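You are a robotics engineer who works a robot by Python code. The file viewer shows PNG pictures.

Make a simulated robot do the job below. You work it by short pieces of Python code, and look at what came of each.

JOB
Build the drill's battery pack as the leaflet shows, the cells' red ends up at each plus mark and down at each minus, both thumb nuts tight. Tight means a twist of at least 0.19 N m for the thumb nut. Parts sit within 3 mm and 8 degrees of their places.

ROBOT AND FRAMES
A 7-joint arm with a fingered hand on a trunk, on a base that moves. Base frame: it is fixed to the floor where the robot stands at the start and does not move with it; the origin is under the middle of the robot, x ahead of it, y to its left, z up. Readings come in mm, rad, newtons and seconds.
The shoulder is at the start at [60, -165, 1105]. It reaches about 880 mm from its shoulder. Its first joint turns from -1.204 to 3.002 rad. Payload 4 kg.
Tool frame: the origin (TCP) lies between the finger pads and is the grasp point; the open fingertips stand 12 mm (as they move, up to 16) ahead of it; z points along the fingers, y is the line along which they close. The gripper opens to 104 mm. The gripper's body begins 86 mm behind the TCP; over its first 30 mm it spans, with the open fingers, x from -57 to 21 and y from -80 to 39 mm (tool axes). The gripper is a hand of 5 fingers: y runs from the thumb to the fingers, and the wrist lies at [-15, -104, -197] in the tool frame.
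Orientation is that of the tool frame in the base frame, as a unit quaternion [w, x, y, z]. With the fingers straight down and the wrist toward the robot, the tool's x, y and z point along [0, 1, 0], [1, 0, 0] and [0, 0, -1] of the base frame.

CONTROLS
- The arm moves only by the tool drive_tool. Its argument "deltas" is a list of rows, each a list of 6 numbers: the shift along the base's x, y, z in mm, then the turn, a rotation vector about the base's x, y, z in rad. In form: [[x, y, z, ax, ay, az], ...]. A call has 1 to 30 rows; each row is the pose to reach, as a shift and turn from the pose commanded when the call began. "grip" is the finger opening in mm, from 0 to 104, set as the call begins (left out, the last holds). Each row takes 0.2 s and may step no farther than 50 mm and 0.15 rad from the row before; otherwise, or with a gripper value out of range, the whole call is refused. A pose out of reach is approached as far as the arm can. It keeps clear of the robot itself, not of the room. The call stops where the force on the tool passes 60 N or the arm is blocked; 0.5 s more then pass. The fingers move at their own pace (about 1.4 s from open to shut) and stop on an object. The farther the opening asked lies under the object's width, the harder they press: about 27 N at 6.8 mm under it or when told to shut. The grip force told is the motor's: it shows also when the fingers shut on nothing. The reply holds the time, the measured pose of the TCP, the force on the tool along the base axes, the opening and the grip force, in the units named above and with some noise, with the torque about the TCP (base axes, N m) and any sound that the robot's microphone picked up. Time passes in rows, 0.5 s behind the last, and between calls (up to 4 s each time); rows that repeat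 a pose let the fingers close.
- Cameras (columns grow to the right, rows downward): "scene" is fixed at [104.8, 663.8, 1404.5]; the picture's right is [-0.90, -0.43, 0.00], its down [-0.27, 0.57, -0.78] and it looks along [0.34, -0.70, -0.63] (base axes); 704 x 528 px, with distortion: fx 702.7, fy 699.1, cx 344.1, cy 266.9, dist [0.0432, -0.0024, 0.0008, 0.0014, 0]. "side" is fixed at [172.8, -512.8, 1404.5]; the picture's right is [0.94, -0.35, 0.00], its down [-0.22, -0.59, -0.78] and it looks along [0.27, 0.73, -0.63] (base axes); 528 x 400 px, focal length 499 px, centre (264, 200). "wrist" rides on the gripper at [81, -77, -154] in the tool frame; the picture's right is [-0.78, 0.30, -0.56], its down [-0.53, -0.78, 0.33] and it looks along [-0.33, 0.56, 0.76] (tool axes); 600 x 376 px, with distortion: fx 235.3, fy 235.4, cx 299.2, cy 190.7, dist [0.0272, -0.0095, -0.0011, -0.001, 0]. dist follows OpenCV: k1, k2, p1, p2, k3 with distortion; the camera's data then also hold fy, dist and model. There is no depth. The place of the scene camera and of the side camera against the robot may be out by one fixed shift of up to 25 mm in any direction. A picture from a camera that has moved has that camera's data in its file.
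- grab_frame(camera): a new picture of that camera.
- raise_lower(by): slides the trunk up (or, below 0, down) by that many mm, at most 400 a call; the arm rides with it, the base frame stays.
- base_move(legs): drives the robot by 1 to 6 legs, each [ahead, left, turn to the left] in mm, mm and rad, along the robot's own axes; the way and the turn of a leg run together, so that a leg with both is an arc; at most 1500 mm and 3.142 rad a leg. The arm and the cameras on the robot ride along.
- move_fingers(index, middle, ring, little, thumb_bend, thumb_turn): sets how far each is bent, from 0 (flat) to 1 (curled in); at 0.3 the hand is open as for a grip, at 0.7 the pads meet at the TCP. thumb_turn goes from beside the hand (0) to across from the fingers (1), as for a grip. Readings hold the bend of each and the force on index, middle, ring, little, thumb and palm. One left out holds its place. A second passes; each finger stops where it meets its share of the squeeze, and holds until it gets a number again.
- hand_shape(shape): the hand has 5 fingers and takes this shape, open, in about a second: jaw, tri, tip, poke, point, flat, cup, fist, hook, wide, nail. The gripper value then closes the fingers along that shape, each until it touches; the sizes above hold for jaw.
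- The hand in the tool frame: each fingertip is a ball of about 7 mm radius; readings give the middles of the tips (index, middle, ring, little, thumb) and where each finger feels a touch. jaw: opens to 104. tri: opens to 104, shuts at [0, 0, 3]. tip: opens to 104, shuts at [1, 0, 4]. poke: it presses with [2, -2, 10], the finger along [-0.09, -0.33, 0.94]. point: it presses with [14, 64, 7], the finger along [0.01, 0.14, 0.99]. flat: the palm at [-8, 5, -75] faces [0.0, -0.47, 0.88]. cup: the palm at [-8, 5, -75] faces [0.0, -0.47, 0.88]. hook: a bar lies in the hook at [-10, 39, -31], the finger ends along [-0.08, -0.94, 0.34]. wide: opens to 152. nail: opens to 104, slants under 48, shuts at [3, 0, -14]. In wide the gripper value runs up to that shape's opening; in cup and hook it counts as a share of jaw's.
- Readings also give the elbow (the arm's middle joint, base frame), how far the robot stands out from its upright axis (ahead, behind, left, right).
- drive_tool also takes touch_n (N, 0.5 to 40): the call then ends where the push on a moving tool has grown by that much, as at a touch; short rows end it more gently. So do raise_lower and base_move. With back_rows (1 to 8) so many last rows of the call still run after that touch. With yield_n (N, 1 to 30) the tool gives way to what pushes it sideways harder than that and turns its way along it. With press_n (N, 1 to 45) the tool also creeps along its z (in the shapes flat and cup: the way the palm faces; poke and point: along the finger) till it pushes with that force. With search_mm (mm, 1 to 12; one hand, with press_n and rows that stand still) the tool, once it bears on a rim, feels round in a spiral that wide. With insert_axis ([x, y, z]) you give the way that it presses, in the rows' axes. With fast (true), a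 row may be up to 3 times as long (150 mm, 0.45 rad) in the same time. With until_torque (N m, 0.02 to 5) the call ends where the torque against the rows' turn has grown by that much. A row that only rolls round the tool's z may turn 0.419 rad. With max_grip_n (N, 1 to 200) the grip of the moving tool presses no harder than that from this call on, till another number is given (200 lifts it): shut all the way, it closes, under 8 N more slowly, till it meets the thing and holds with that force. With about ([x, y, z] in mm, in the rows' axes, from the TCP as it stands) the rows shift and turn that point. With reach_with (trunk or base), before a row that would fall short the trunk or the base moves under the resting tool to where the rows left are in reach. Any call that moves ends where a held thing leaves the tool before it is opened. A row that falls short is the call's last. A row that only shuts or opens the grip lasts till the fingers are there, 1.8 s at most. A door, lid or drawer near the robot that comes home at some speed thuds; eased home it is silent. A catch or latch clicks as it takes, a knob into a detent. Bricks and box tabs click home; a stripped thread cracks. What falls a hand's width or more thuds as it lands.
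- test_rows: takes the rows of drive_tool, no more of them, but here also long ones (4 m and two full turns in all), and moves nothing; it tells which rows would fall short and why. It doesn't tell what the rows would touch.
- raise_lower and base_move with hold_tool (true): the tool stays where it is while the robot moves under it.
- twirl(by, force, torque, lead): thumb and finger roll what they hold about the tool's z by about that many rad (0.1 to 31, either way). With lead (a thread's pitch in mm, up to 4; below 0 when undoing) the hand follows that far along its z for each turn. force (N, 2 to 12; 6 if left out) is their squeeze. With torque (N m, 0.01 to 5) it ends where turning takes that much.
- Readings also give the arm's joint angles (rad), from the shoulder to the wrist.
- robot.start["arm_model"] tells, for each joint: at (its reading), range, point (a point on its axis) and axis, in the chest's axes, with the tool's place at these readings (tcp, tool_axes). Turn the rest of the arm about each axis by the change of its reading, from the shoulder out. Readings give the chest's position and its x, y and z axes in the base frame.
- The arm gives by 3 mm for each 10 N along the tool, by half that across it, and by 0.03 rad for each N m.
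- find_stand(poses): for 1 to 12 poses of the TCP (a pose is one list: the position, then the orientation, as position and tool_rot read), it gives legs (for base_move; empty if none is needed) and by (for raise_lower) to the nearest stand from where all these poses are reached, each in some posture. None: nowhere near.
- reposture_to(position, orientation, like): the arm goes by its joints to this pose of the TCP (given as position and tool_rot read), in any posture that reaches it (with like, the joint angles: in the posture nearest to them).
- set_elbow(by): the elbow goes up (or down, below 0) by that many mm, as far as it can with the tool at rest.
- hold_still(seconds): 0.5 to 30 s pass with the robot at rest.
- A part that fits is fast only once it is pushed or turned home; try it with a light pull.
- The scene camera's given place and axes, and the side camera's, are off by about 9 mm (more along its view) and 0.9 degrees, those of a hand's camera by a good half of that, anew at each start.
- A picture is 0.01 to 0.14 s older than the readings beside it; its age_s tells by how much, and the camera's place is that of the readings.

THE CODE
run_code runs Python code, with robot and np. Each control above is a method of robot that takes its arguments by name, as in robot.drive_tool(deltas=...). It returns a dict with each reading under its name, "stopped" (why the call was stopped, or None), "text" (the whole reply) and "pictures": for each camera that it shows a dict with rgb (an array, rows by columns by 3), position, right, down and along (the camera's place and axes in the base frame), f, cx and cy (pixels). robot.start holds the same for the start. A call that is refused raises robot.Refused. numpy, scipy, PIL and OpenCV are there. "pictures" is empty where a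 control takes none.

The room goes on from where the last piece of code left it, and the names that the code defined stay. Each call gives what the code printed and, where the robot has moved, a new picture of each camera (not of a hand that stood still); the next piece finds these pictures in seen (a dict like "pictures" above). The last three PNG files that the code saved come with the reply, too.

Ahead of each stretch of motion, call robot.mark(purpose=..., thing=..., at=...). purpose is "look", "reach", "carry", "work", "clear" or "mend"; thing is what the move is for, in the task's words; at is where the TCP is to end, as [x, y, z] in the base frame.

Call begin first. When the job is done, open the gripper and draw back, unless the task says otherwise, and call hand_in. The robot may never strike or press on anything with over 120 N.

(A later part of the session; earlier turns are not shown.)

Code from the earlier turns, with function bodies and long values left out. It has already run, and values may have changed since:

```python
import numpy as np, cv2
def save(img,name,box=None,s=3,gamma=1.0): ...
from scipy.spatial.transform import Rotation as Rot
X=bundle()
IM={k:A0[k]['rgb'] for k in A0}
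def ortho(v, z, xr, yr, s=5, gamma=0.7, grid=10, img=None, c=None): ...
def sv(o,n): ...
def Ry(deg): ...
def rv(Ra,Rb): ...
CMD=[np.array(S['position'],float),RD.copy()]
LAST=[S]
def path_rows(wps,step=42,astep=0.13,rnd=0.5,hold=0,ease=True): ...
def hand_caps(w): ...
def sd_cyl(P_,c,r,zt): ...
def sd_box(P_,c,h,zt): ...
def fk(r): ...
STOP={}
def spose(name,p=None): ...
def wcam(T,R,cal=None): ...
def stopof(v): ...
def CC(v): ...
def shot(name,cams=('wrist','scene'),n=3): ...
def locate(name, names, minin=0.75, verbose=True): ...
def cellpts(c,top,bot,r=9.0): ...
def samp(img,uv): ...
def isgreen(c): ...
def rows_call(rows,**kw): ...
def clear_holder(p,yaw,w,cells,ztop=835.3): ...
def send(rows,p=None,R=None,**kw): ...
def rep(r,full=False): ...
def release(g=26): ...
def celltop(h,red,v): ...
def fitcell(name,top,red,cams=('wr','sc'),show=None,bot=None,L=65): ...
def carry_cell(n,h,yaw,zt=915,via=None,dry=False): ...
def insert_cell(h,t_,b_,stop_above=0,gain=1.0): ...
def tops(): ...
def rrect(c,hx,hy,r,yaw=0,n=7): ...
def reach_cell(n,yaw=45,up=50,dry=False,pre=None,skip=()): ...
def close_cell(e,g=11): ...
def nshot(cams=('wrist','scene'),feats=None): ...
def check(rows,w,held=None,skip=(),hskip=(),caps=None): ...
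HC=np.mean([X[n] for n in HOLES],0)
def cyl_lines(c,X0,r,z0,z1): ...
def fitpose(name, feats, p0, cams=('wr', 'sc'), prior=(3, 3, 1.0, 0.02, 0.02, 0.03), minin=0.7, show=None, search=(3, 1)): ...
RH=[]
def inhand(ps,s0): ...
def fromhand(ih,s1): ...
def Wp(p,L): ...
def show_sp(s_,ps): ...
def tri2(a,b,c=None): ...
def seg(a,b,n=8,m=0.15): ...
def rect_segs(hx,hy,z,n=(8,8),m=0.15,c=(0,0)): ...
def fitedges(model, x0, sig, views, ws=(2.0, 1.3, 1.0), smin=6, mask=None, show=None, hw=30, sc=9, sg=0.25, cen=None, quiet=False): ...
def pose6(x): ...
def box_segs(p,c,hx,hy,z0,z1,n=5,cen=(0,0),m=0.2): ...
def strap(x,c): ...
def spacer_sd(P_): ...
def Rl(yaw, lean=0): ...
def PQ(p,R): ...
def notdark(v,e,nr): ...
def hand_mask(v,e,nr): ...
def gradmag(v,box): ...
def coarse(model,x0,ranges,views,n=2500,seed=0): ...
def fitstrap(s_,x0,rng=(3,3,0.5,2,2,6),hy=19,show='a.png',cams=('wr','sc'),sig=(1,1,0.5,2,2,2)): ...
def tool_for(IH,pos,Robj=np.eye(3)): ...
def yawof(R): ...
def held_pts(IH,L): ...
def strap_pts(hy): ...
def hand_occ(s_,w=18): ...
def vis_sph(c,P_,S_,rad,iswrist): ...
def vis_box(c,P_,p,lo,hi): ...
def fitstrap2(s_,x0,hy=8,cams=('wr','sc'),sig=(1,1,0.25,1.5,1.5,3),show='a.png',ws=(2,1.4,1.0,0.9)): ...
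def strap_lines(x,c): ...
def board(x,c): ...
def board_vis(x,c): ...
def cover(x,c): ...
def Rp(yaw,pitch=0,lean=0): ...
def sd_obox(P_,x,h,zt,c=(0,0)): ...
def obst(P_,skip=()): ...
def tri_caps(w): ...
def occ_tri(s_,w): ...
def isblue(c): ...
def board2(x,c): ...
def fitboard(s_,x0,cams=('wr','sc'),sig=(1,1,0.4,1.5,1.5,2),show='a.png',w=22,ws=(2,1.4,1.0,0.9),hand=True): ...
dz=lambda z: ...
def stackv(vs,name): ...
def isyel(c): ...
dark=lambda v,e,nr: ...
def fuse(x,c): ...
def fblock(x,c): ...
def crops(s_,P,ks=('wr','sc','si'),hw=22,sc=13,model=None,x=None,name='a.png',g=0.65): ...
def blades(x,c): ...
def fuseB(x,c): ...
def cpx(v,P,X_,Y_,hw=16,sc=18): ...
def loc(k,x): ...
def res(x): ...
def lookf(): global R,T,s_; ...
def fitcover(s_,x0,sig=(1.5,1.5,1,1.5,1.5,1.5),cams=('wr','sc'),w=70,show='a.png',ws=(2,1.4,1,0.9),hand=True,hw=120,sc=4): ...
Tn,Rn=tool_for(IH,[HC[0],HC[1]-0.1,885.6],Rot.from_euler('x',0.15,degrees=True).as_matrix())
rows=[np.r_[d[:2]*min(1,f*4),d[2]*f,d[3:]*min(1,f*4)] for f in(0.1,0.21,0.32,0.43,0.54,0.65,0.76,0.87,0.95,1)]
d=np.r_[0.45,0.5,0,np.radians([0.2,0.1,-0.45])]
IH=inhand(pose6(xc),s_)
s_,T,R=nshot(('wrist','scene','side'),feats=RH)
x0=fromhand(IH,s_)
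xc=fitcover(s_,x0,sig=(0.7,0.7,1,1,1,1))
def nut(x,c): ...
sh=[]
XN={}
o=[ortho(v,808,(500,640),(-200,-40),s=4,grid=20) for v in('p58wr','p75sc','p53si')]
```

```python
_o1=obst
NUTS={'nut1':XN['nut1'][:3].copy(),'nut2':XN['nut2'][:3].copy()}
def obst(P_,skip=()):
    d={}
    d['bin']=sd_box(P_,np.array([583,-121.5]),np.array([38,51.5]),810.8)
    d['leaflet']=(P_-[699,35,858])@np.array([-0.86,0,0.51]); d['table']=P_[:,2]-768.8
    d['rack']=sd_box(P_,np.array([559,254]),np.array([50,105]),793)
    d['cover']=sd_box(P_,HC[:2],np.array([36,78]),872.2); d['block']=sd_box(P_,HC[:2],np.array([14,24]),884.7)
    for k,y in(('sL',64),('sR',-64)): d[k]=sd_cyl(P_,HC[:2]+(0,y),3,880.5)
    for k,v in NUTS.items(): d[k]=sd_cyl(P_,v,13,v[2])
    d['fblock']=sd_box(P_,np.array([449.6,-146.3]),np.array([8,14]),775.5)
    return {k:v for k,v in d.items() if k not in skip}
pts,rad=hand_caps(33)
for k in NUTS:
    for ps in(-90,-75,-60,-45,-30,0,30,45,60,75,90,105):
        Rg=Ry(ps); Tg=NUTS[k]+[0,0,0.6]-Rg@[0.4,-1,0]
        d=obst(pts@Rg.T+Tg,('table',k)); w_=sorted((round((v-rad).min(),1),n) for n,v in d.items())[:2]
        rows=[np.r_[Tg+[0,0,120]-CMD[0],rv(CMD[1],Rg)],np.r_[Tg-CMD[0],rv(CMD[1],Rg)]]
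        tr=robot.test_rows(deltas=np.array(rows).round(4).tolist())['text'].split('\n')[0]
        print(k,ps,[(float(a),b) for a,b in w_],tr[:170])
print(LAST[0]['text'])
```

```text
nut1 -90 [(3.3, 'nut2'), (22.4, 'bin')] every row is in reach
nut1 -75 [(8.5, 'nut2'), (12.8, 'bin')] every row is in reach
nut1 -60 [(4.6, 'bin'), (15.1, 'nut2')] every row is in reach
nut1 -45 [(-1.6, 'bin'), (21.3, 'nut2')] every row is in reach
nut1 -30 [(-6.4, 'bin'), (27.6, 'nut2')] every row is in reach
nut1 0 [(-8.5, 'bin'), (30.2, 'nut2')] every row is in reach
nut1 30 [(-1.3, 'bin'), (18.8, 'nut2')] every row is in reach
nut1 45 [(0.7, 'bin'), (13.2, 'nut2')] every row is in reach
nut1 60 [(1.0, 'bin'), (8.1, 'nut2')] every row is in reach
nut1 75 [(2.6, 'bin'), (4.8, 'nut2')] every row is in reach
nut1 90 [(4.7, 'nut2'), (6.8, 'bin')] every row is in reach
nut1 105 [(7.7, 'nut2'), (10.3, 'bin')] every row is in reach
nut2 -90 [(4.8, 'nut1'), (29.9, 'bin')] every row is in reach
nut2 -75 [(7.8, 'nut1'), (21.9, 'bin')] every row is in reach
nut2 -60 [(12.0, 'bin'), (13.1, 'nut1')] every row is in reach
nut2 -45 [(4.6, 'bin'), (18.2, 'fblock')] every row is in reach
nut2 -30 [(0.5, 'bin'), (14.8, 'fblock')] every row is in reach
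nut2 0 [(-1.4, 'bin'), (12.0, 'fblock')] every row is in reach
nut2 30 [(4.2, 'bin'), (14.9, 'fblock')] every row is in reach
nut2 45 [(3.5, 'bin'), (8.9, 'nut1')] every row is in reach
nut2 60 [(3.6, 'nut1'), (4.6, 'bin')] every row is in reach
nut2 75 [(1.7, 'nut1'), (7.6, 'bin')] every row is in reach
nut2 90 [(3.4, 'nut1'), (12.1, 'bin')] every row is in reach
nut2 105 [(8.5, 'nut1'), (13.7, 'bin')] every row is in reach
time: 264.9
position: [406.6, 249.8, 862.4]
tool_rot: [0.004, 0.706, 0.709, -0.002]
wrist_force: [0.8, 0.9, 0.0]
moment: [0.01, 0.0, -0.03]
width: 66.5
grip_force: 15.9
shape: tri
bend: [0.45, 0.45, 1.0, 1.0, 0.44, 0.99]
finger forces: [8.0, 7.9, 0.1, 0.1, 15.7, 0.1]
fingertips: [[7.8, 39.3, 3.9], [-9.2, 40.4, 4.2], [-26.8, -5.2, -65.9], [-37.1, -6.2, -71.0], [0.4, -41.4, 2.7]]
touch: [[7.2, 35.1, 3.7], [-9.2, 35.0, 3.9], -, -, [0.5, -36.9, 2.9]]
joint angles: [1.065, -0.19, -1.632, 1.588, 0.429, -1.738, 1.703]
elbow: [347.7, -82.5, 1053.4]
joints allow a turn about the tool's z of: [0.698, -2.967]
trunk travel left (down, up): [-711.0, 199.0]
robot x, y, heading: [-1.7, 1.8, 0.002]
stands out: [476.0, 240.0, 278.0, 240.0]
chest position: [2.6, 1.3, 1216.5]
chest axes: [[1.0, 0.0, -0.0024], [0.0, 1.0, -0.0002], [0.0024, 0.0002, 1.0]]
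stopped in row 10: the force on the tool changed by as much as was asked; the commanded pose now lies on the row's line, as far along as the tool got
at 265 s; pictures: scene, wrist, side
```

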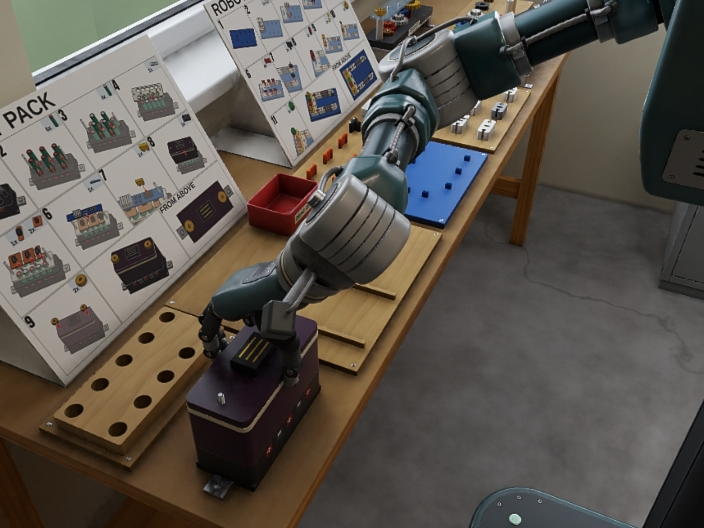

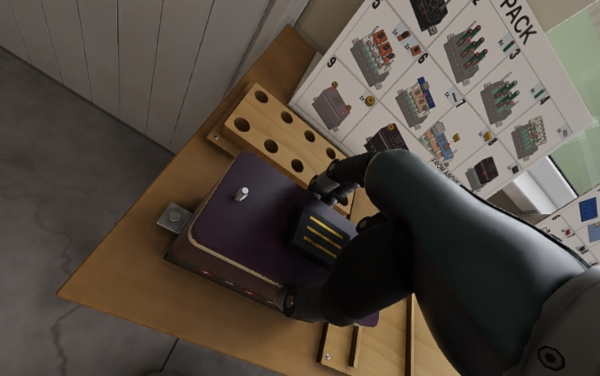

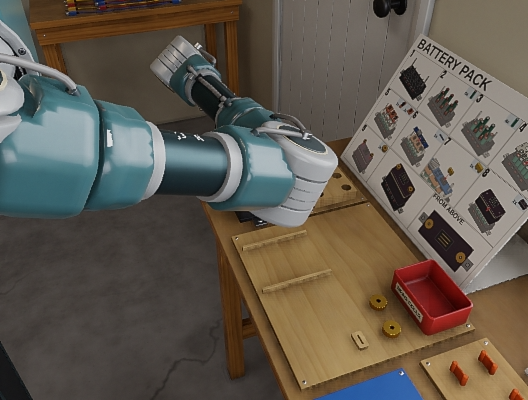

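```python
robot.mark(purpose='clear',thing='cover',at=[405,250,912])
r=send([dz(0),dz(4),dz(18),dz(35),dz(50)],grip=88)
r=robot.hand_shape(shape='tip'); rep(r)
Rg=Ry(-60); Tg=NUTS['nut2']+[0,0,0.6]-Rg@[0.4,-1,0]
CB=np.array([-0.9,-1.3,-1.0])
robot.mark(purpose='reach',thing='thumb nut',at=Tg.round(1).tolist())
rows,p_,R_=path_rows([(np.array([425,160,918.]),Ry(-12)),(np.array([485,-100,865.]),Ry(-56)),(Tg+CB+[0,0,45],Rg,32),(Tg+CB+[0,0,18],Rg,16)])
m=check(rows,35); m2=check(rows[:7],104); tr=robot.test_rows(deltas=rows.round(4).tolist())['text']; print(tr)
if min(m,m2)>3 and tr.startswith('every row'):
    r=send(rows,grip=35); print(r['fingertips'],r['joint angles'])
    s_,T,R=nshot(('wrist','scene','side'),feats=['nut1','nut2']); print(T-Tg)
    save(IM[s_+'wr'],'a.png',None,2,0.8)
```

```text
t 267.1 pos [406.8 249.4 910.8] d [ 2.49  0.28 -1.01] drot [-0.3  -0.05  0.2 ] F [-0.3, 0.9, -0.5] M [0.01, 0.01, -0.02] w 88.0 g 0.0 ff [0.1, 0.0, 0.0, 0.0, 0.1, 0.0] 
t 268.0 pos [406.9 249.4 910.4] d [ 2.59  0.28 -1.41] drot [-0.3  -0.05  0.2 ] F [1.3, -0.5, -0.2] M [-0.02, 0.04, -0.02] w 101.9 g 0.1 ff [0.0, 0.0, 0.1, 0.0, 0.0, 0.0] 
rows 14 clear [('nut2', 10.0, 14.0), ('bin', 15.3, 14.0), ('block', 18.2, 0.6), ('nut1', 19.9, 14.0), ('table', 21.3, 14.0)]
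rows 7 clear [('cover', 32.6, 2.8), ('block', 36.7, 1.4), ('sR', 39.3, 2.8), ('sL', 79.5, 0.0), ('bin', 80.2, 7.0)]
every row is in reach
fingertips at the last pose, as now bent (base frame): [[530.0, -199.0, 798.0], [492.0, -152.0, 843.0], [476.0, -156.0, 857.0], [466.0, -161.0, 863.0], [471.0, -99.0, 799.0]]
t 271.8 pos [ 502.1 -149.3  801.8] d [2.74 1.45 1.2 ] drot [-0.17  0.19  0.02] F [-0.3, 0.2, 0.8] M [0.0, -0.01, 0.05] w 35.8 g 0.1 ff [0.0, 0.0, 0.0, 0.0, 0.0, 0.0] 
[[0.0, 24.9, 3.5], [-9.5, -4.2, -47.0], [-24.6, -6.3, -54.9], [-36.7, -8.0, -62.0], [0.3, -25.1, 3.4]] [1.264, 0.604, -1.855, 1.787, 0.75, -1.672, 2.403]
p76 n 2 rms 0.07 true [ 501.28 -148.99  800.98] true-cmd [1.92 1.76 0.39] [-0.22  0.18  0.  ] true-read [-0.82  0.31 -0.82]
[ 1.02  0.46 17.39]
at 272 s; pictures: scene, wrist, side, a.png
```

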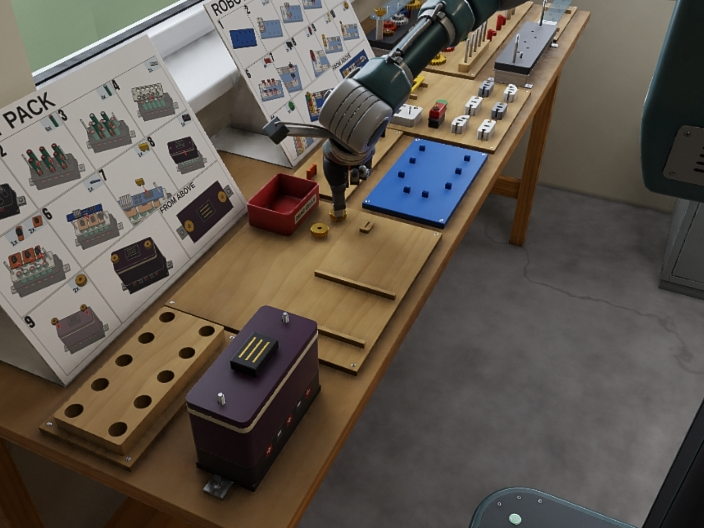

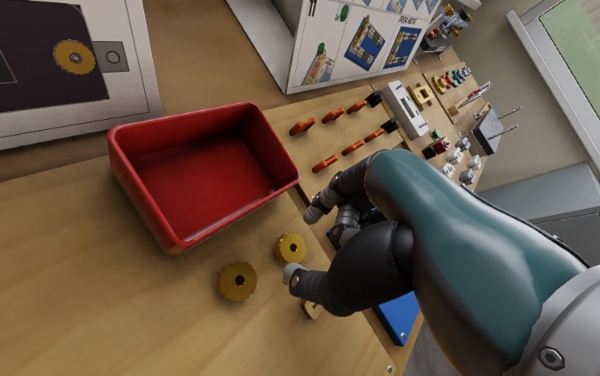

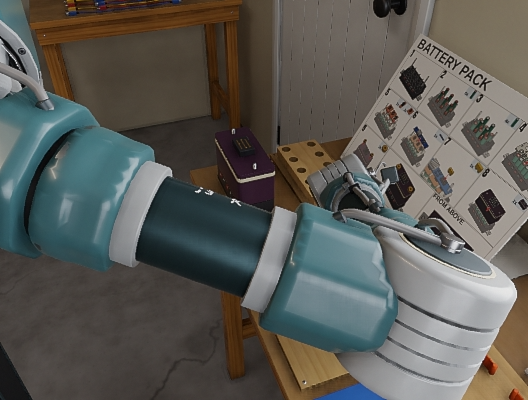

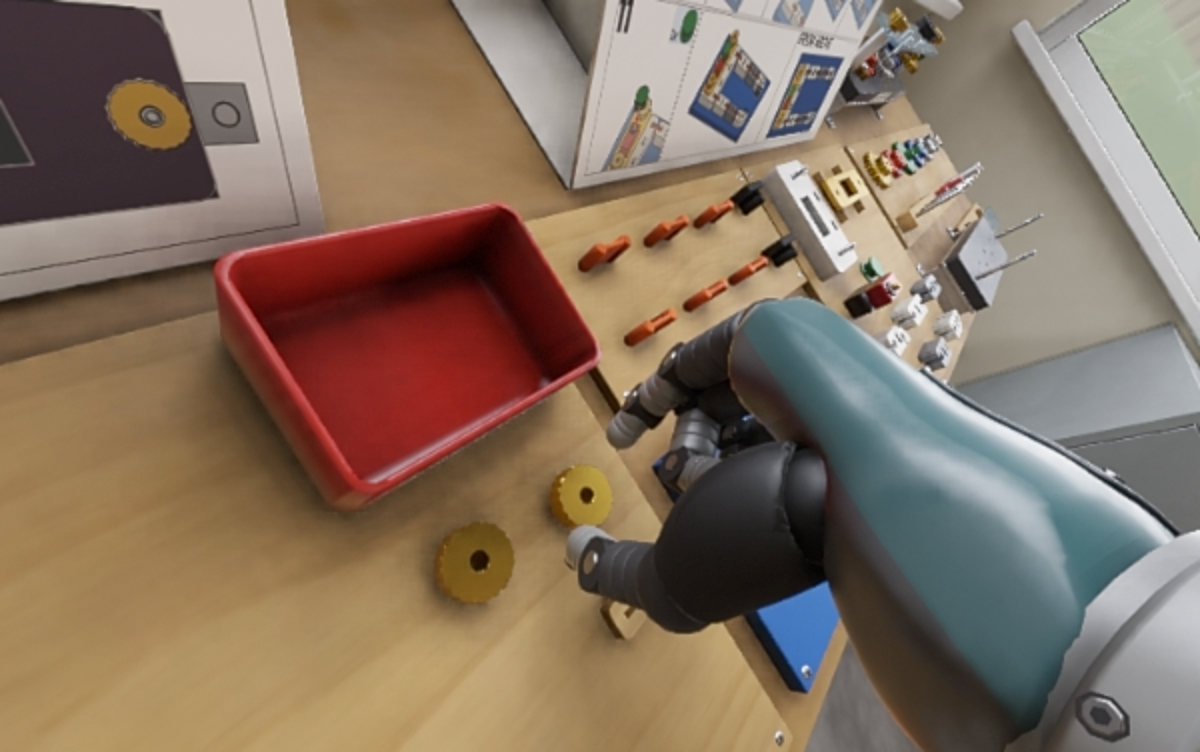

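```python
Tg=NUTS['nut2']+[0,0,0.3]-Rg@[0.3,-0.6,0]
d=np.r_[Tg-T,rv(R,Rg)]; print(d[:3],np.degrees(d[3:]))
rows=[np.r_[d[:2]*min(1,f*3),d[2]*f,d[3:]*min(1,f*3)] for f in(0.25,0.55,0.82,1)]
r=send(rows,touch_n=4); print(r['fingertips'])
s_,T,R=nshot(('wrist','scene'),feats=['nut1','nut2']); print(T-Tg)
xn=fitedges(nut,np.r_[NUTS['nut2'],0,0,0,12.95,8.5,3.15],[0.7,0.7,0.05,0,0,0,0,0,0],[s_+'wr'],ws=(1.5,1,0.9),show='a.png',hw=40,sc=10,mask=lambda v,e,nr:vis_sph(CC(v),np.vstack(nut(np.r_[NUTS['nut2'],0,0,0,12.95,8.5,3.15],CC(v))),*hand_occ(s_,35),True))
print(inhand(pose6(xn),s_)[0])
```

```text
[ -1.13  -0.07 -17.69] [ 0.22 -0.18 -0.  ]
t 273.0 pos [ 500.  -149.6  782.7] d [ 1.77  1.22 -0.21] drot [-0.19  0.07 -0.09] F [-0.3, 0.3, -0.3] M [0.03, -0.01, 0.02] w 35.8 g 0.2 ff [0.0, 0.0, 0.0, 0.0, 0.0, 0.0] 
[[0.0, 24.9, 3.5], [-9.5, -4.2, -47.0], [-24.6, -6.3, -54.9], [-36.7, -8.0, -62.0], [0.3, -25.1, 3.4]]
p77 n 2 rms 0.03 true [ 499.08 -148.36  782.49] true-cmd [ 0.85  2.46 -0.42] [-0.22  0.04 -0.13] true-read [-0.92  1.24 -0.21]
[-1.07  0.69 -0.81]
fit [ 500.31 -148.36  782.99    0.      0.      0.     12.95    8.5     3.15] n {'p77wr': 61} med 0.85
[ 1.06  0.61 -0.49]
at 273 s; pictures: scene, wrist, side, a.png
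```

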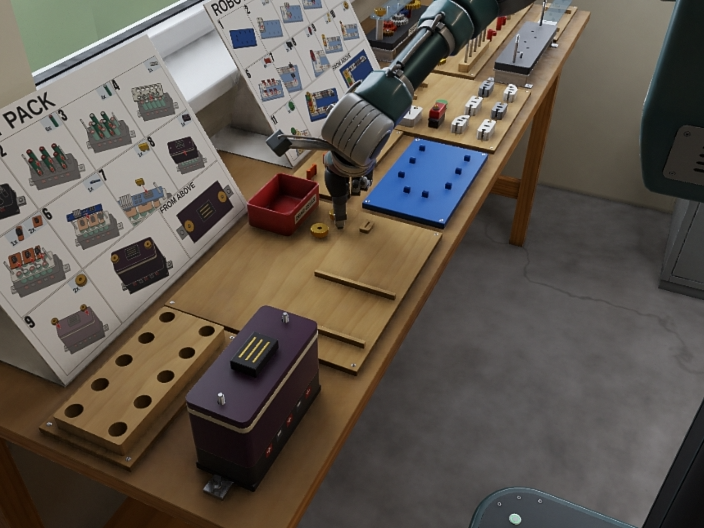

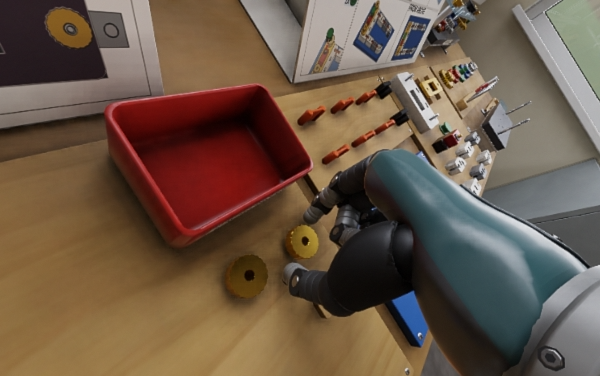

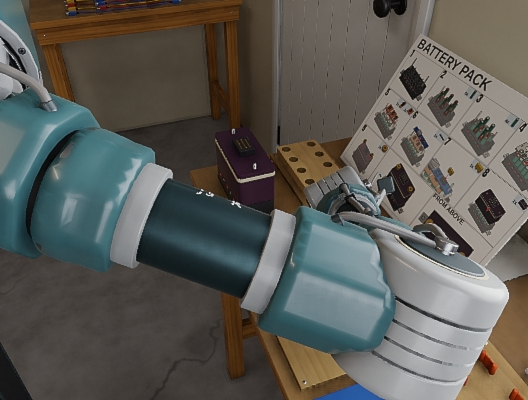

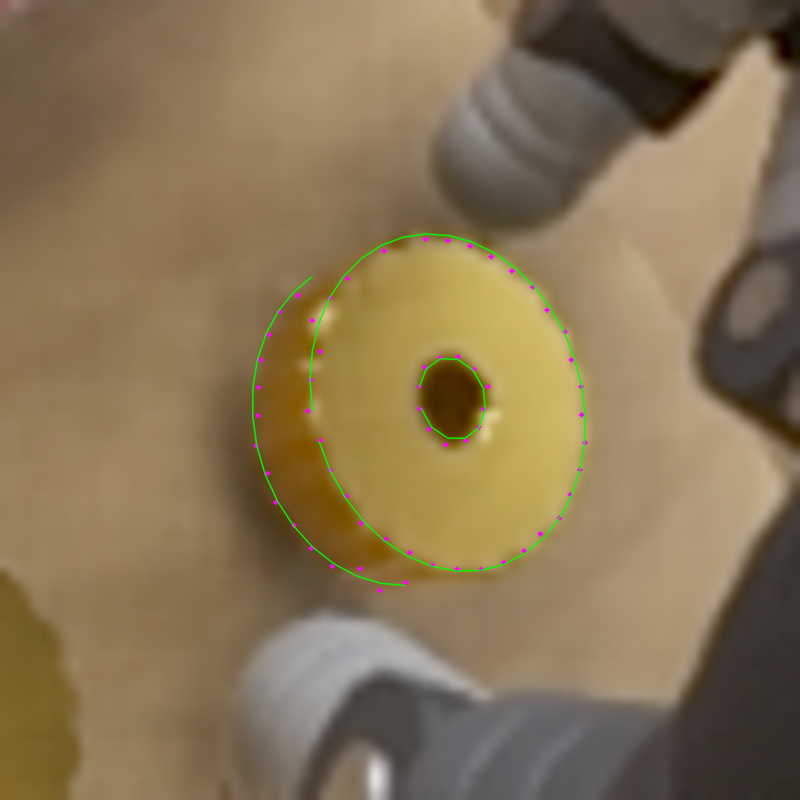

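```python
sft=R@[0.6,0.6,-0.3]
r=send([sft]*5,grip=0,max_grip_n=7.5); print(r['fingertips'])
s_,T,R=nshot(('wrist','scene'),feats=['nut1','nut2'])
NM=[12.95,8.5,3.15]
def fitnut(s_,x0,sig=(0.7,0.7,0.05,0,0,0),cams=('wr',),w=22,show='a.png',ws=(1.5,1,0.9),hw=32,sc=12):
    x0=np.r_[x0[:6],NM]; M={s_+k:vis_sph(CC(s_+k),np.vstack(nut(x0,CC(s_+k))),*hand_occ(s_,w),k=='wr') for k in cams}
    x=fitedges(nut,x0,np.r_[sig,0,0,0],list(M),ws=ws,show=show,hw=hw,sc=sc,mask=lambda v,e,nr:M[v])
    ih=inhand(pose6(x),s_); print('in hand',ih[0],'axis',ih[1][:,2].round(3)); return x
xn=fitnut(s_,xn,sig=(0.7,0.7,0.1,2,2,0))
```

```text
t 275.0 pos [ 501.  -150.   783.7] d [1.95 1.04 0.49] drot [-0.19  0.07 -0.09] F [-0.3, 0.2, -0.1] M [0.01, -0.01, 0.0] w 22.2 g 7.3 ff [5.7, 0.0, 0.0, 0.1, 5.7, 0.0] 
    mean force: [0.21, -0.07, 0.04]
    touch: [[1.3, 12.8, 4.7], -, -, -, [-0.6, -12.0, 3.2]]
[[0.4, 18.6, 3.6], [-9.5, -3.0, -57.1], [-24.9, -6.0, -64.0], [-35.9, -7.4, -68.7], [0.4, -17.2, 3.3]]
p78 n 2 rms 0.33 true [ 499.12 -149.97  780.12] true-cmd [ 0.07  1.07 -3.09] [-0.22  0.   -0.33] true-read [-1.88  0.03 -3.58]
fit [ 500.71 -148.88  782.97    2.27    2.76    0.     12.95    8.5     3.15] n {'p78wr': 50} med 0.83
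in hand [ 1.92 -0.15 -2.84] axis [ 0.03  0.06 -1.  ]
at 275 s; pictures: scene, wrist, side, a.png
```

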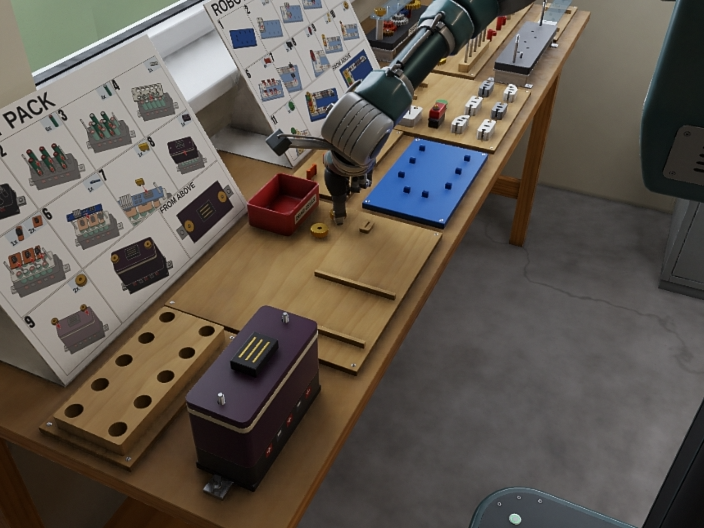

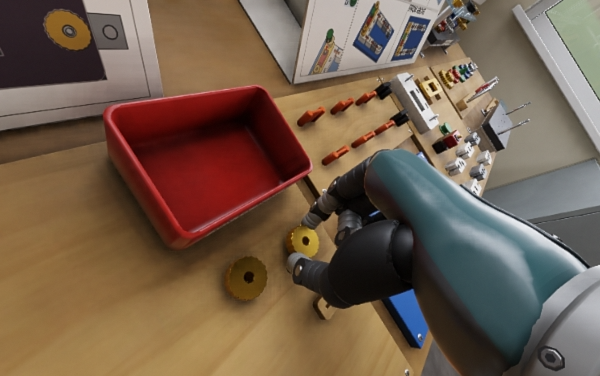

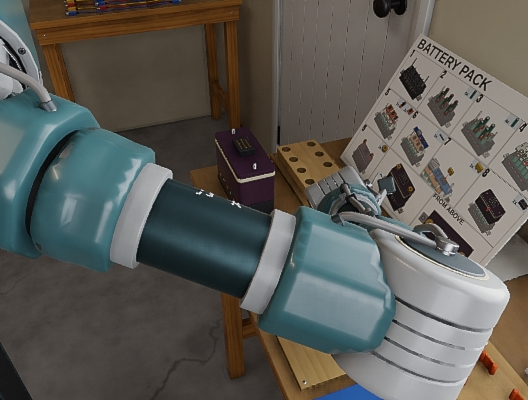

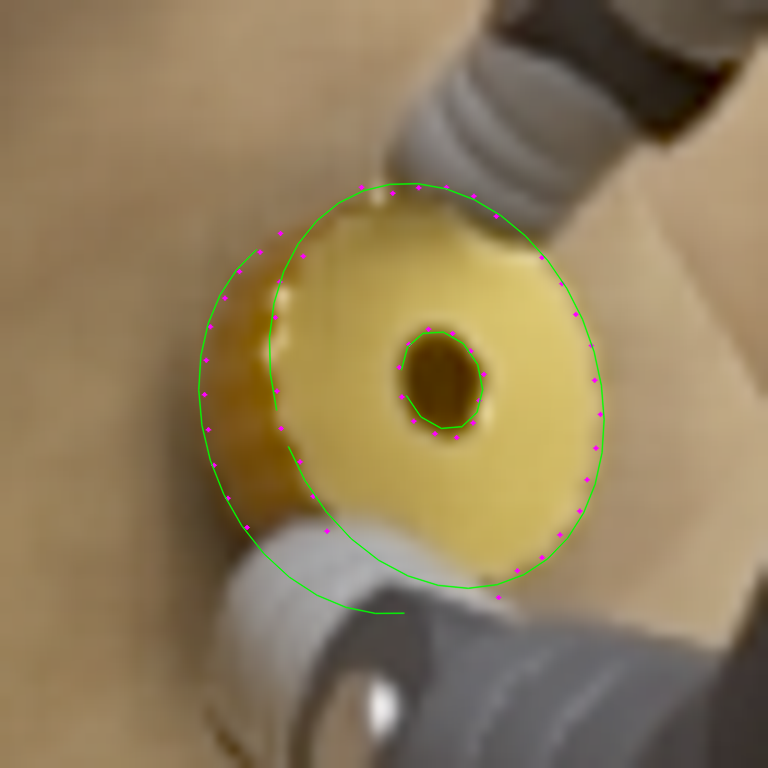

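```python
out=locate(s_,['nut1']); T,R=spose(s_); print(T)
x77=fitnut('p77',np.r_[NUTS['nut2'],0,0,0],sig=(0.7,0.7,0.1,3,3,0),w=35,show=None)
xn=fitnut(s_,np.r_[NUTS['nut2'],0,0,0],sig=(0.7,0.7,0.1,3,3,0))
```

```text
too few features
[ 499.12 -149.97  780.12]
fit [ 500.29 -148.29  782.97    1.43    2.42    0.     12.95    8.5     3.15] n {'p77wr': 61} med 0.72
in hand [ 1.09  0.55 -0.48] axis [ 0.03  0.04 -1.  ]
fit [ 500.64 -148.83  782.98    2.08    2.51    0.     12.95    8.5     3.15] n {'p78wr': 49} med 0.78
in hand [ 1.9  -0.24 -2.85] axis [ 0.02  0.06 -1.  ]
at 275 s; pictures: a.png
```

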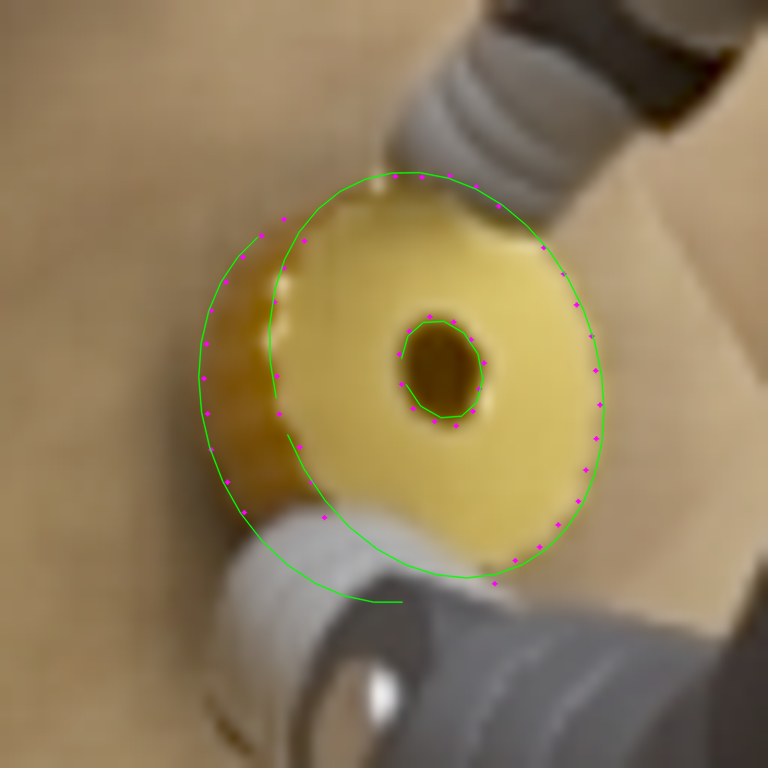

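```python
STOP[s_]['p']=STOP['p77']['p'].copy(); T,R=spose(s_); print(T)
xx=fitedges(nut,np.r_[NUTS['nut2'],0,0,0,NM],[0.7,0.7,0.02,0,0,0,0.5,1,0.3],['p77wr'],ws=(1.5,1,0.9)); NM=list(xx[6:9])
x77=fitnut('p77',np.r_[NUTS['nut2'],0,0,0],sig=(0.7,0.7,0.1,3,3,0),w=35,show=None)
xn=fitnut(s_,np.r_[NUTS['nut2'],0,0,0],sig=(0.7,0.7,0.1,3,3,0),show=None)
xn=fitnut(s_,np.r_[NUTS['nut2'],0,0,0],sig=(0.7,0.7,0.1,0,0,0),show=None)
ih=inhand(pose6(xn),s_)[0]; del NUTS['nut2']
SL=HC+[0,64,80.1]; SR=HC+[0,-64,80.1]
Rn=Ry(15); Tn=SL+[0,0,14.2+4.5]-Rn@ih; CB=np.array([-1.0,-1.3,-0.8]); c0=CMD[0].copy()
rows,p_,R_=path_rows([(c0+[0,0,32],None,12),(np.array([478,-90,865.]),Ry(-52),36),(np.array([418,150,922.]),Ry(-8)),(np.r_[Tn[:2]+CB[:2],918],Rn,34),(Tn+CB,Rn,12)])
hp=np.array([[13*np.cos(a),13*np.sin(a),9] for a in np.arange(0,6.28,0.5)]+[[7*np.cos(a),7*np.sin(a),14.5] for a in np.arange(0,6.28,0.5)]+[[0,0,14.5]])
m=check(rows,23,held=hp,skip=('table',),hskip=('table',)); tr=robot.test_rows(deltas=rows.round(4).tolist())['text']; print(tr)
robot.mark(purpose='carry',thing='thumb nut',at=(Tn-[0,0,5]).round(1).tolist())
if m>2 and tr.startswith('every row'):
    r=send(rows); print(r['fingertips'],[l for l in r['text'].split('\n') if l.startswith('joints allow')])
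    s_,T,R=nshot(('wrist','scene','side'),feats=RH)
    xn=fitnut(s_,np.r_[T+R@ih,0,0,0],sig=(1,1,0.5,3,3,0),cams=('wr','sc'),ws=(2.5,1.5,1,0.9)); print('need',SL-Wp(pose6(xn),[0,0,-14.2]))
```

```text
[ 500.34 -149.45  783.66]
fit [ 500.19 -148.28  783.      0.      0.      0.     12.69    8.55    3.31] n {'p77wr': 63} med 0.63
fit [ 500.21 -148.27  782.99   -0.41    0.75    0.     12.69    8.55    3.31] n {'p77wr': 63} med 0.53
in hand [ 1.03  0.48 -0.5 ] axis [ 0.02  0.   -1.  ]
fit [ 500.78 -150.28  783.02   -2.75    0.33    0.     12.69    8.55    3.31] n {'p78wr': 42} med 0.61
in hand [-0.03  0.93  0.64] axis [ 0.03 -0.04 -1.  ]
fit [ 500.85 -150.5   783.05    0.      0.      0.     12.69    8.55    3.31] n {'p78wr': 50} med 0.82
in hand [-0.08  1.17  0.62] axis [ 0.  0. -1.]
rows 19 clear [('held-sL', 4.8, 19.0), ('held-cover', 13.1, 19.0), ('bin', 13.7, 0.0), ('sL', 13.7, 19.0), ('nut1', 15.6, 0.0)]
every row is in reach
fingertips at the last pose, as now bent (base frame): [[421.0, 318.0, 895.0], [402.0, 303.0, 956.0], [404.0, 287.0, 963.0], [405.0, 276.0, 968.0], [387.0, 309.0, 896.0]]
t 279.9 pos [404.1 313.7 899.3] d [1.84 1.61 0.3 ] drot [-0.25  0.05 -0.3 ] F [-0.6, 0.8, -0.8] M [-0.03, -0.03, -0.01] w 22.2 g 8.0 ff [6.1, 0.0, 0.0, 0.0, 6.1, 0.0] 
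    touch: [[1.2, 11.8, 2.2], -, -, -, [-1.2, -12.5, 3.9]]
[[1.5, 16.6, 3.1], [-8.9, -2.5, -58.4], [-25.8, -3.8, -66.2], [-36.6, -4.7, -69.6], [-1.4, -18.1, 2.7]] ["joints allow a turn about the tool's z of: [0.349, -2.269]"]
p79 n 3 rms 0.04 true [403.55 313.17 899.56] true-cmd [1.29 1.08 0.55] [-0.2  -0.03 -0.32] true-read [-0.55 -0.53  0.26]
fit [403.61 313.39 899.58  -0.03  -2.24   0.    12.69   8.55   3.31] n {'p79wr': 53, 'p79sc': 54} med 0.74
in hand [ 0.2   0.12 -0.02] axis [ 0.01 -0.04 -1.  ]
need [[ 0.24  0.23 -4.9 ]]
at 280 s; pictures: scene, wrist, side, a.png
```

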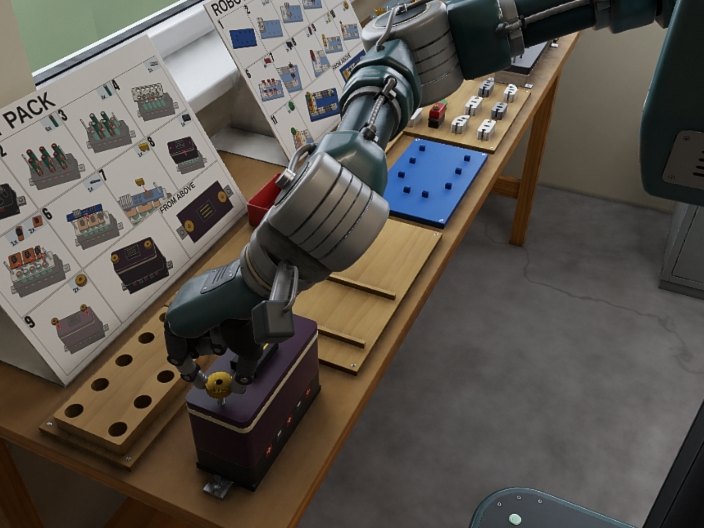

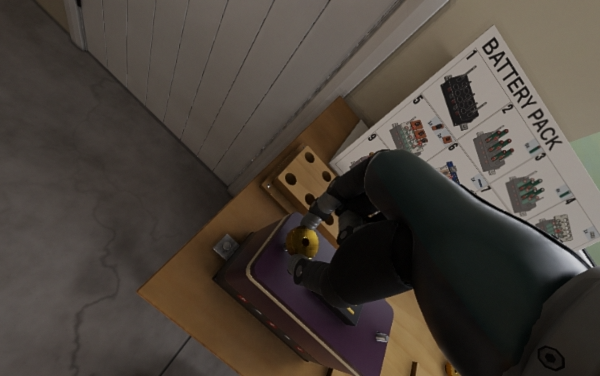

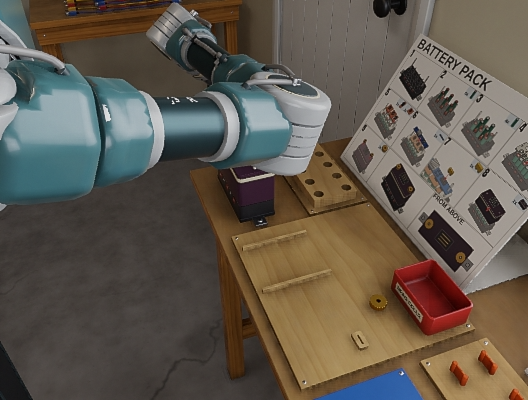

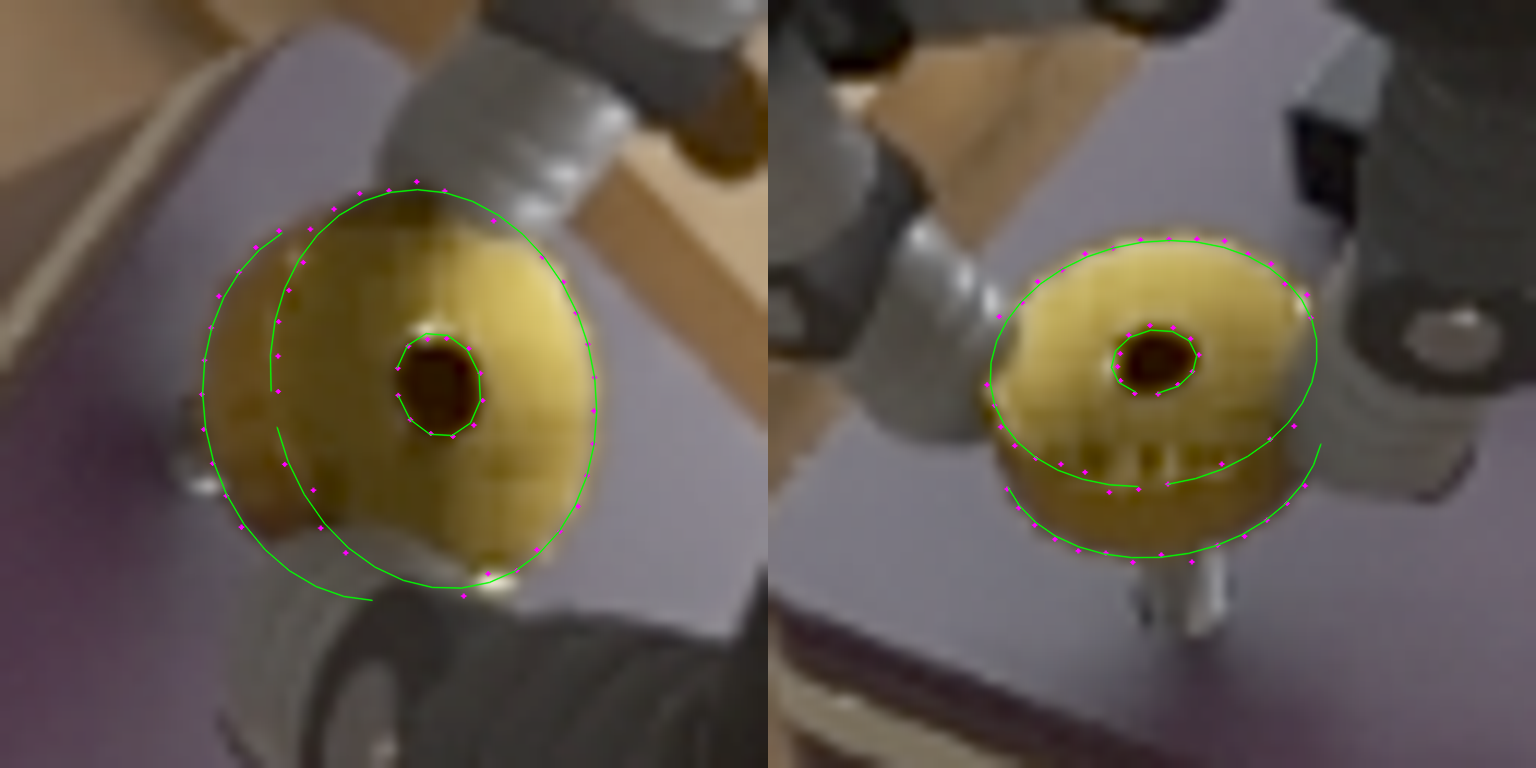

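```python
ih=inhand(pose6(xn),s_)[0]
r=send([[0.5,0.2,-z] for z in(1.5,3,4.3,5.5,6.7,8,9.3)],touch_n=2.5); print(r['fingertips'])
s_,T,R=nshot(('wrist','scene'),feats=RH)
xn=fitnut(s_,np.r_[T+R@ih,0,0,0],sig=(1,1,0.5,3,3,0),cams=('wr','sc'),ws=(2,1.5,1,0.9)); print('need',SL-Wp(pose6(xn),[0,0,-14.2]))
```

```text
t 281.6 pos [405.3 313.  890.7] d [2.54 0.71 1.  ] drot [-0.25  0.05 -0.3 ] F [-0.4, -0.9, -0.5] M [-0.01, 0.01, 0.0] w 21.5 g 7.4 ff [6.2, 0.0, 0.1, 0.0, 6.3, 0.0] 
    touch: [[1.1, 10.8, 3.8], -, -, -, [-1.3, -11.7, 2.8]]
[[1.5, 16.6, 3.1], [-8.9, -2.5, -58.4], [-25.8, -3.8, -66.2], [-36.6, -4.7, -69.6], [0.2, -18.5, 3.0]]
p80 n 3 rms 0.09 true [404.04 313.04 889.87] true-cmd [1.28 0.75 0.17] [-0.27  0.02 -0.36] true-read [-1.26  0.04 -0.83]
fit [403.84 313.93 889.93  -2.29  -1.37   0.    12.69   8.55   3.31] n {'p80wr': 48, 'p80sc': 53} med 0.8
in hand [ 0.91  0.04 -0.06] axis [ 0.04 -0.01 -1.  ]
need [[0.22 0.25 4.74]]
at 282 s; pictures: scene, wrist, side, a.png
```

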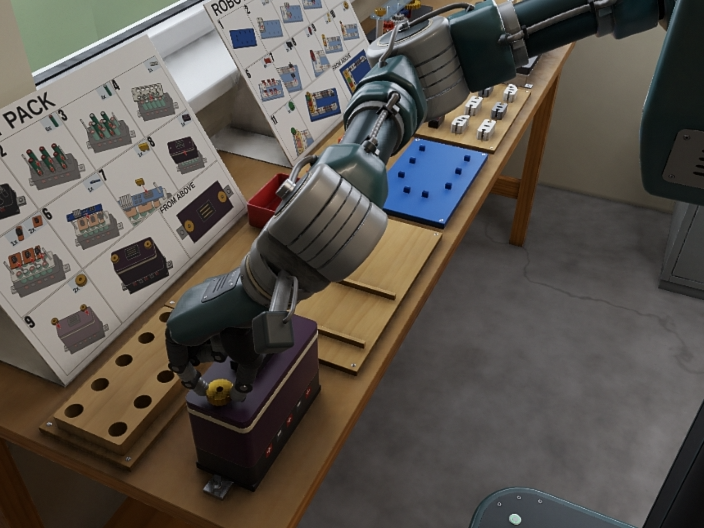

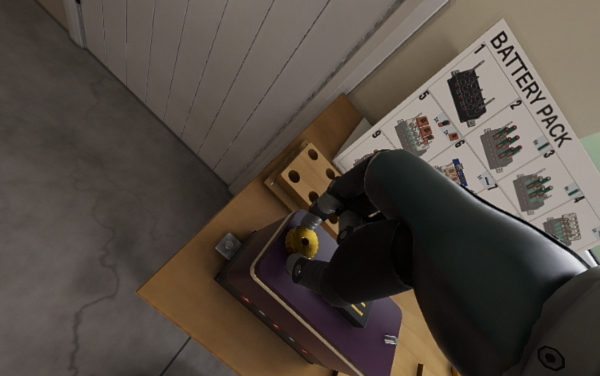

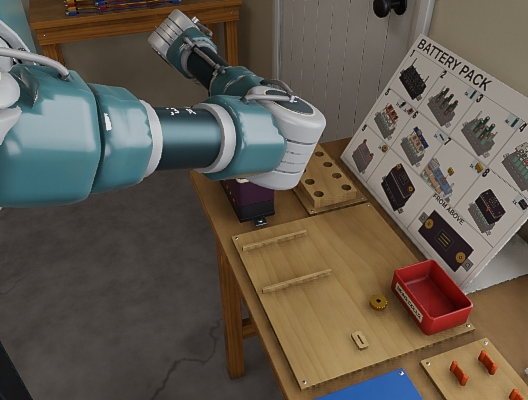

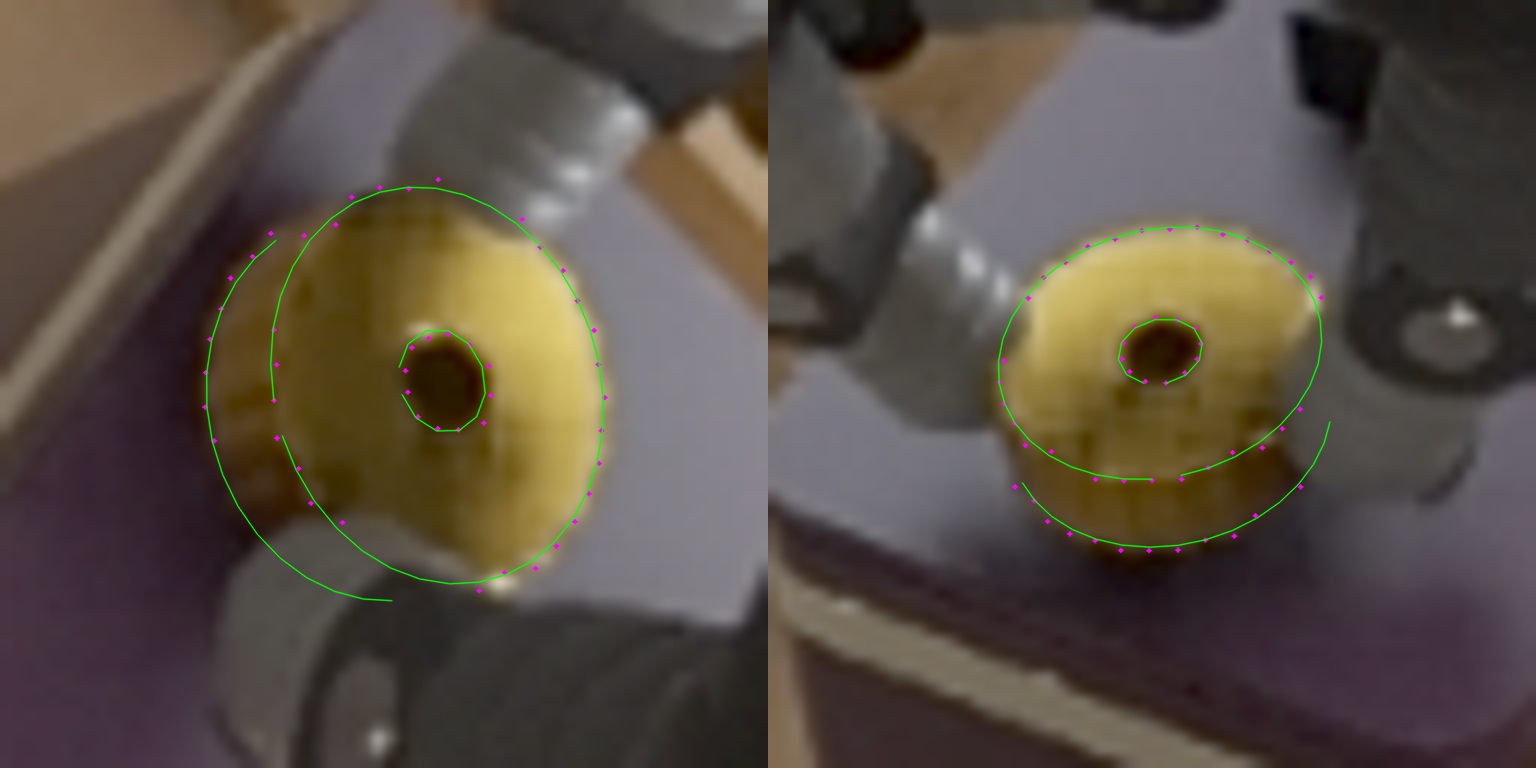

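```python
ih=inhand(pose6(xn),s_)[0]
r=send([[0.2,0.3,-z] for z in(1,2,3,4,5)],touch_n=2.5); print(r['fingertips'])
s_,T,R=nshot(('wrist','scene'),feats=RH)
xn=fitnut(s_,np.r_[T+R@ih,0,0,0],sig=(1,1,0.5,3,3,0),cams=('wr','sc'),ws=(2,1.5,1,0.9)); print('need',SL-Wp(pose6(xn),[0,0,-14.2]))
```

```text
t 282.9 pos [405.2 313.  890.6] d [2.37 0.6  1.26] drot [-0.25  0.05 -0.3 ] F [0.5, -0.8, 0.5] M [0.02, -0.01, 0.02] w 21.5 g 7.5 ff [6.4, 0.0, 0.0, 0.0, 6.2, 0.0] STOP
    touch: [[1.8, 11.6, 2.2], -, -, -, [-0.9, -11.8, 3.2]]
    stopped in row 4: the force on the tool changed by as much as was asked; the commanded pose now lies on the row's line, as far along as the tool got
[[1.5, 16.6, 3.1], [-8.9, -2.5, -58.4], [-25.8, -3.8, -66.2], [-36.6, -4.7, -69.6], [0.2, -18.5, 3.0]]
p81 n 3 rms 0.06 true [403.91 312.97 889.74] true-cmd [1.08 0.58 0.4 ] [-0.25  0.05 -0.34] true-read [-1.29 -0.03 -0.86]
fit [403.88 313.95 889.96  -1.96  -1.3    0.    12.69   8.55   3.31] n {'p81wr': 50, 'p81sc': 53} med 0.69
in hand [ 0.95  0.22 -0.22] axis [ 0.04 -0.01 -1.  ]
need [[0.2  0.15 4.71]]
at 283 s; pictures: scene, wrist, side, a.png
```

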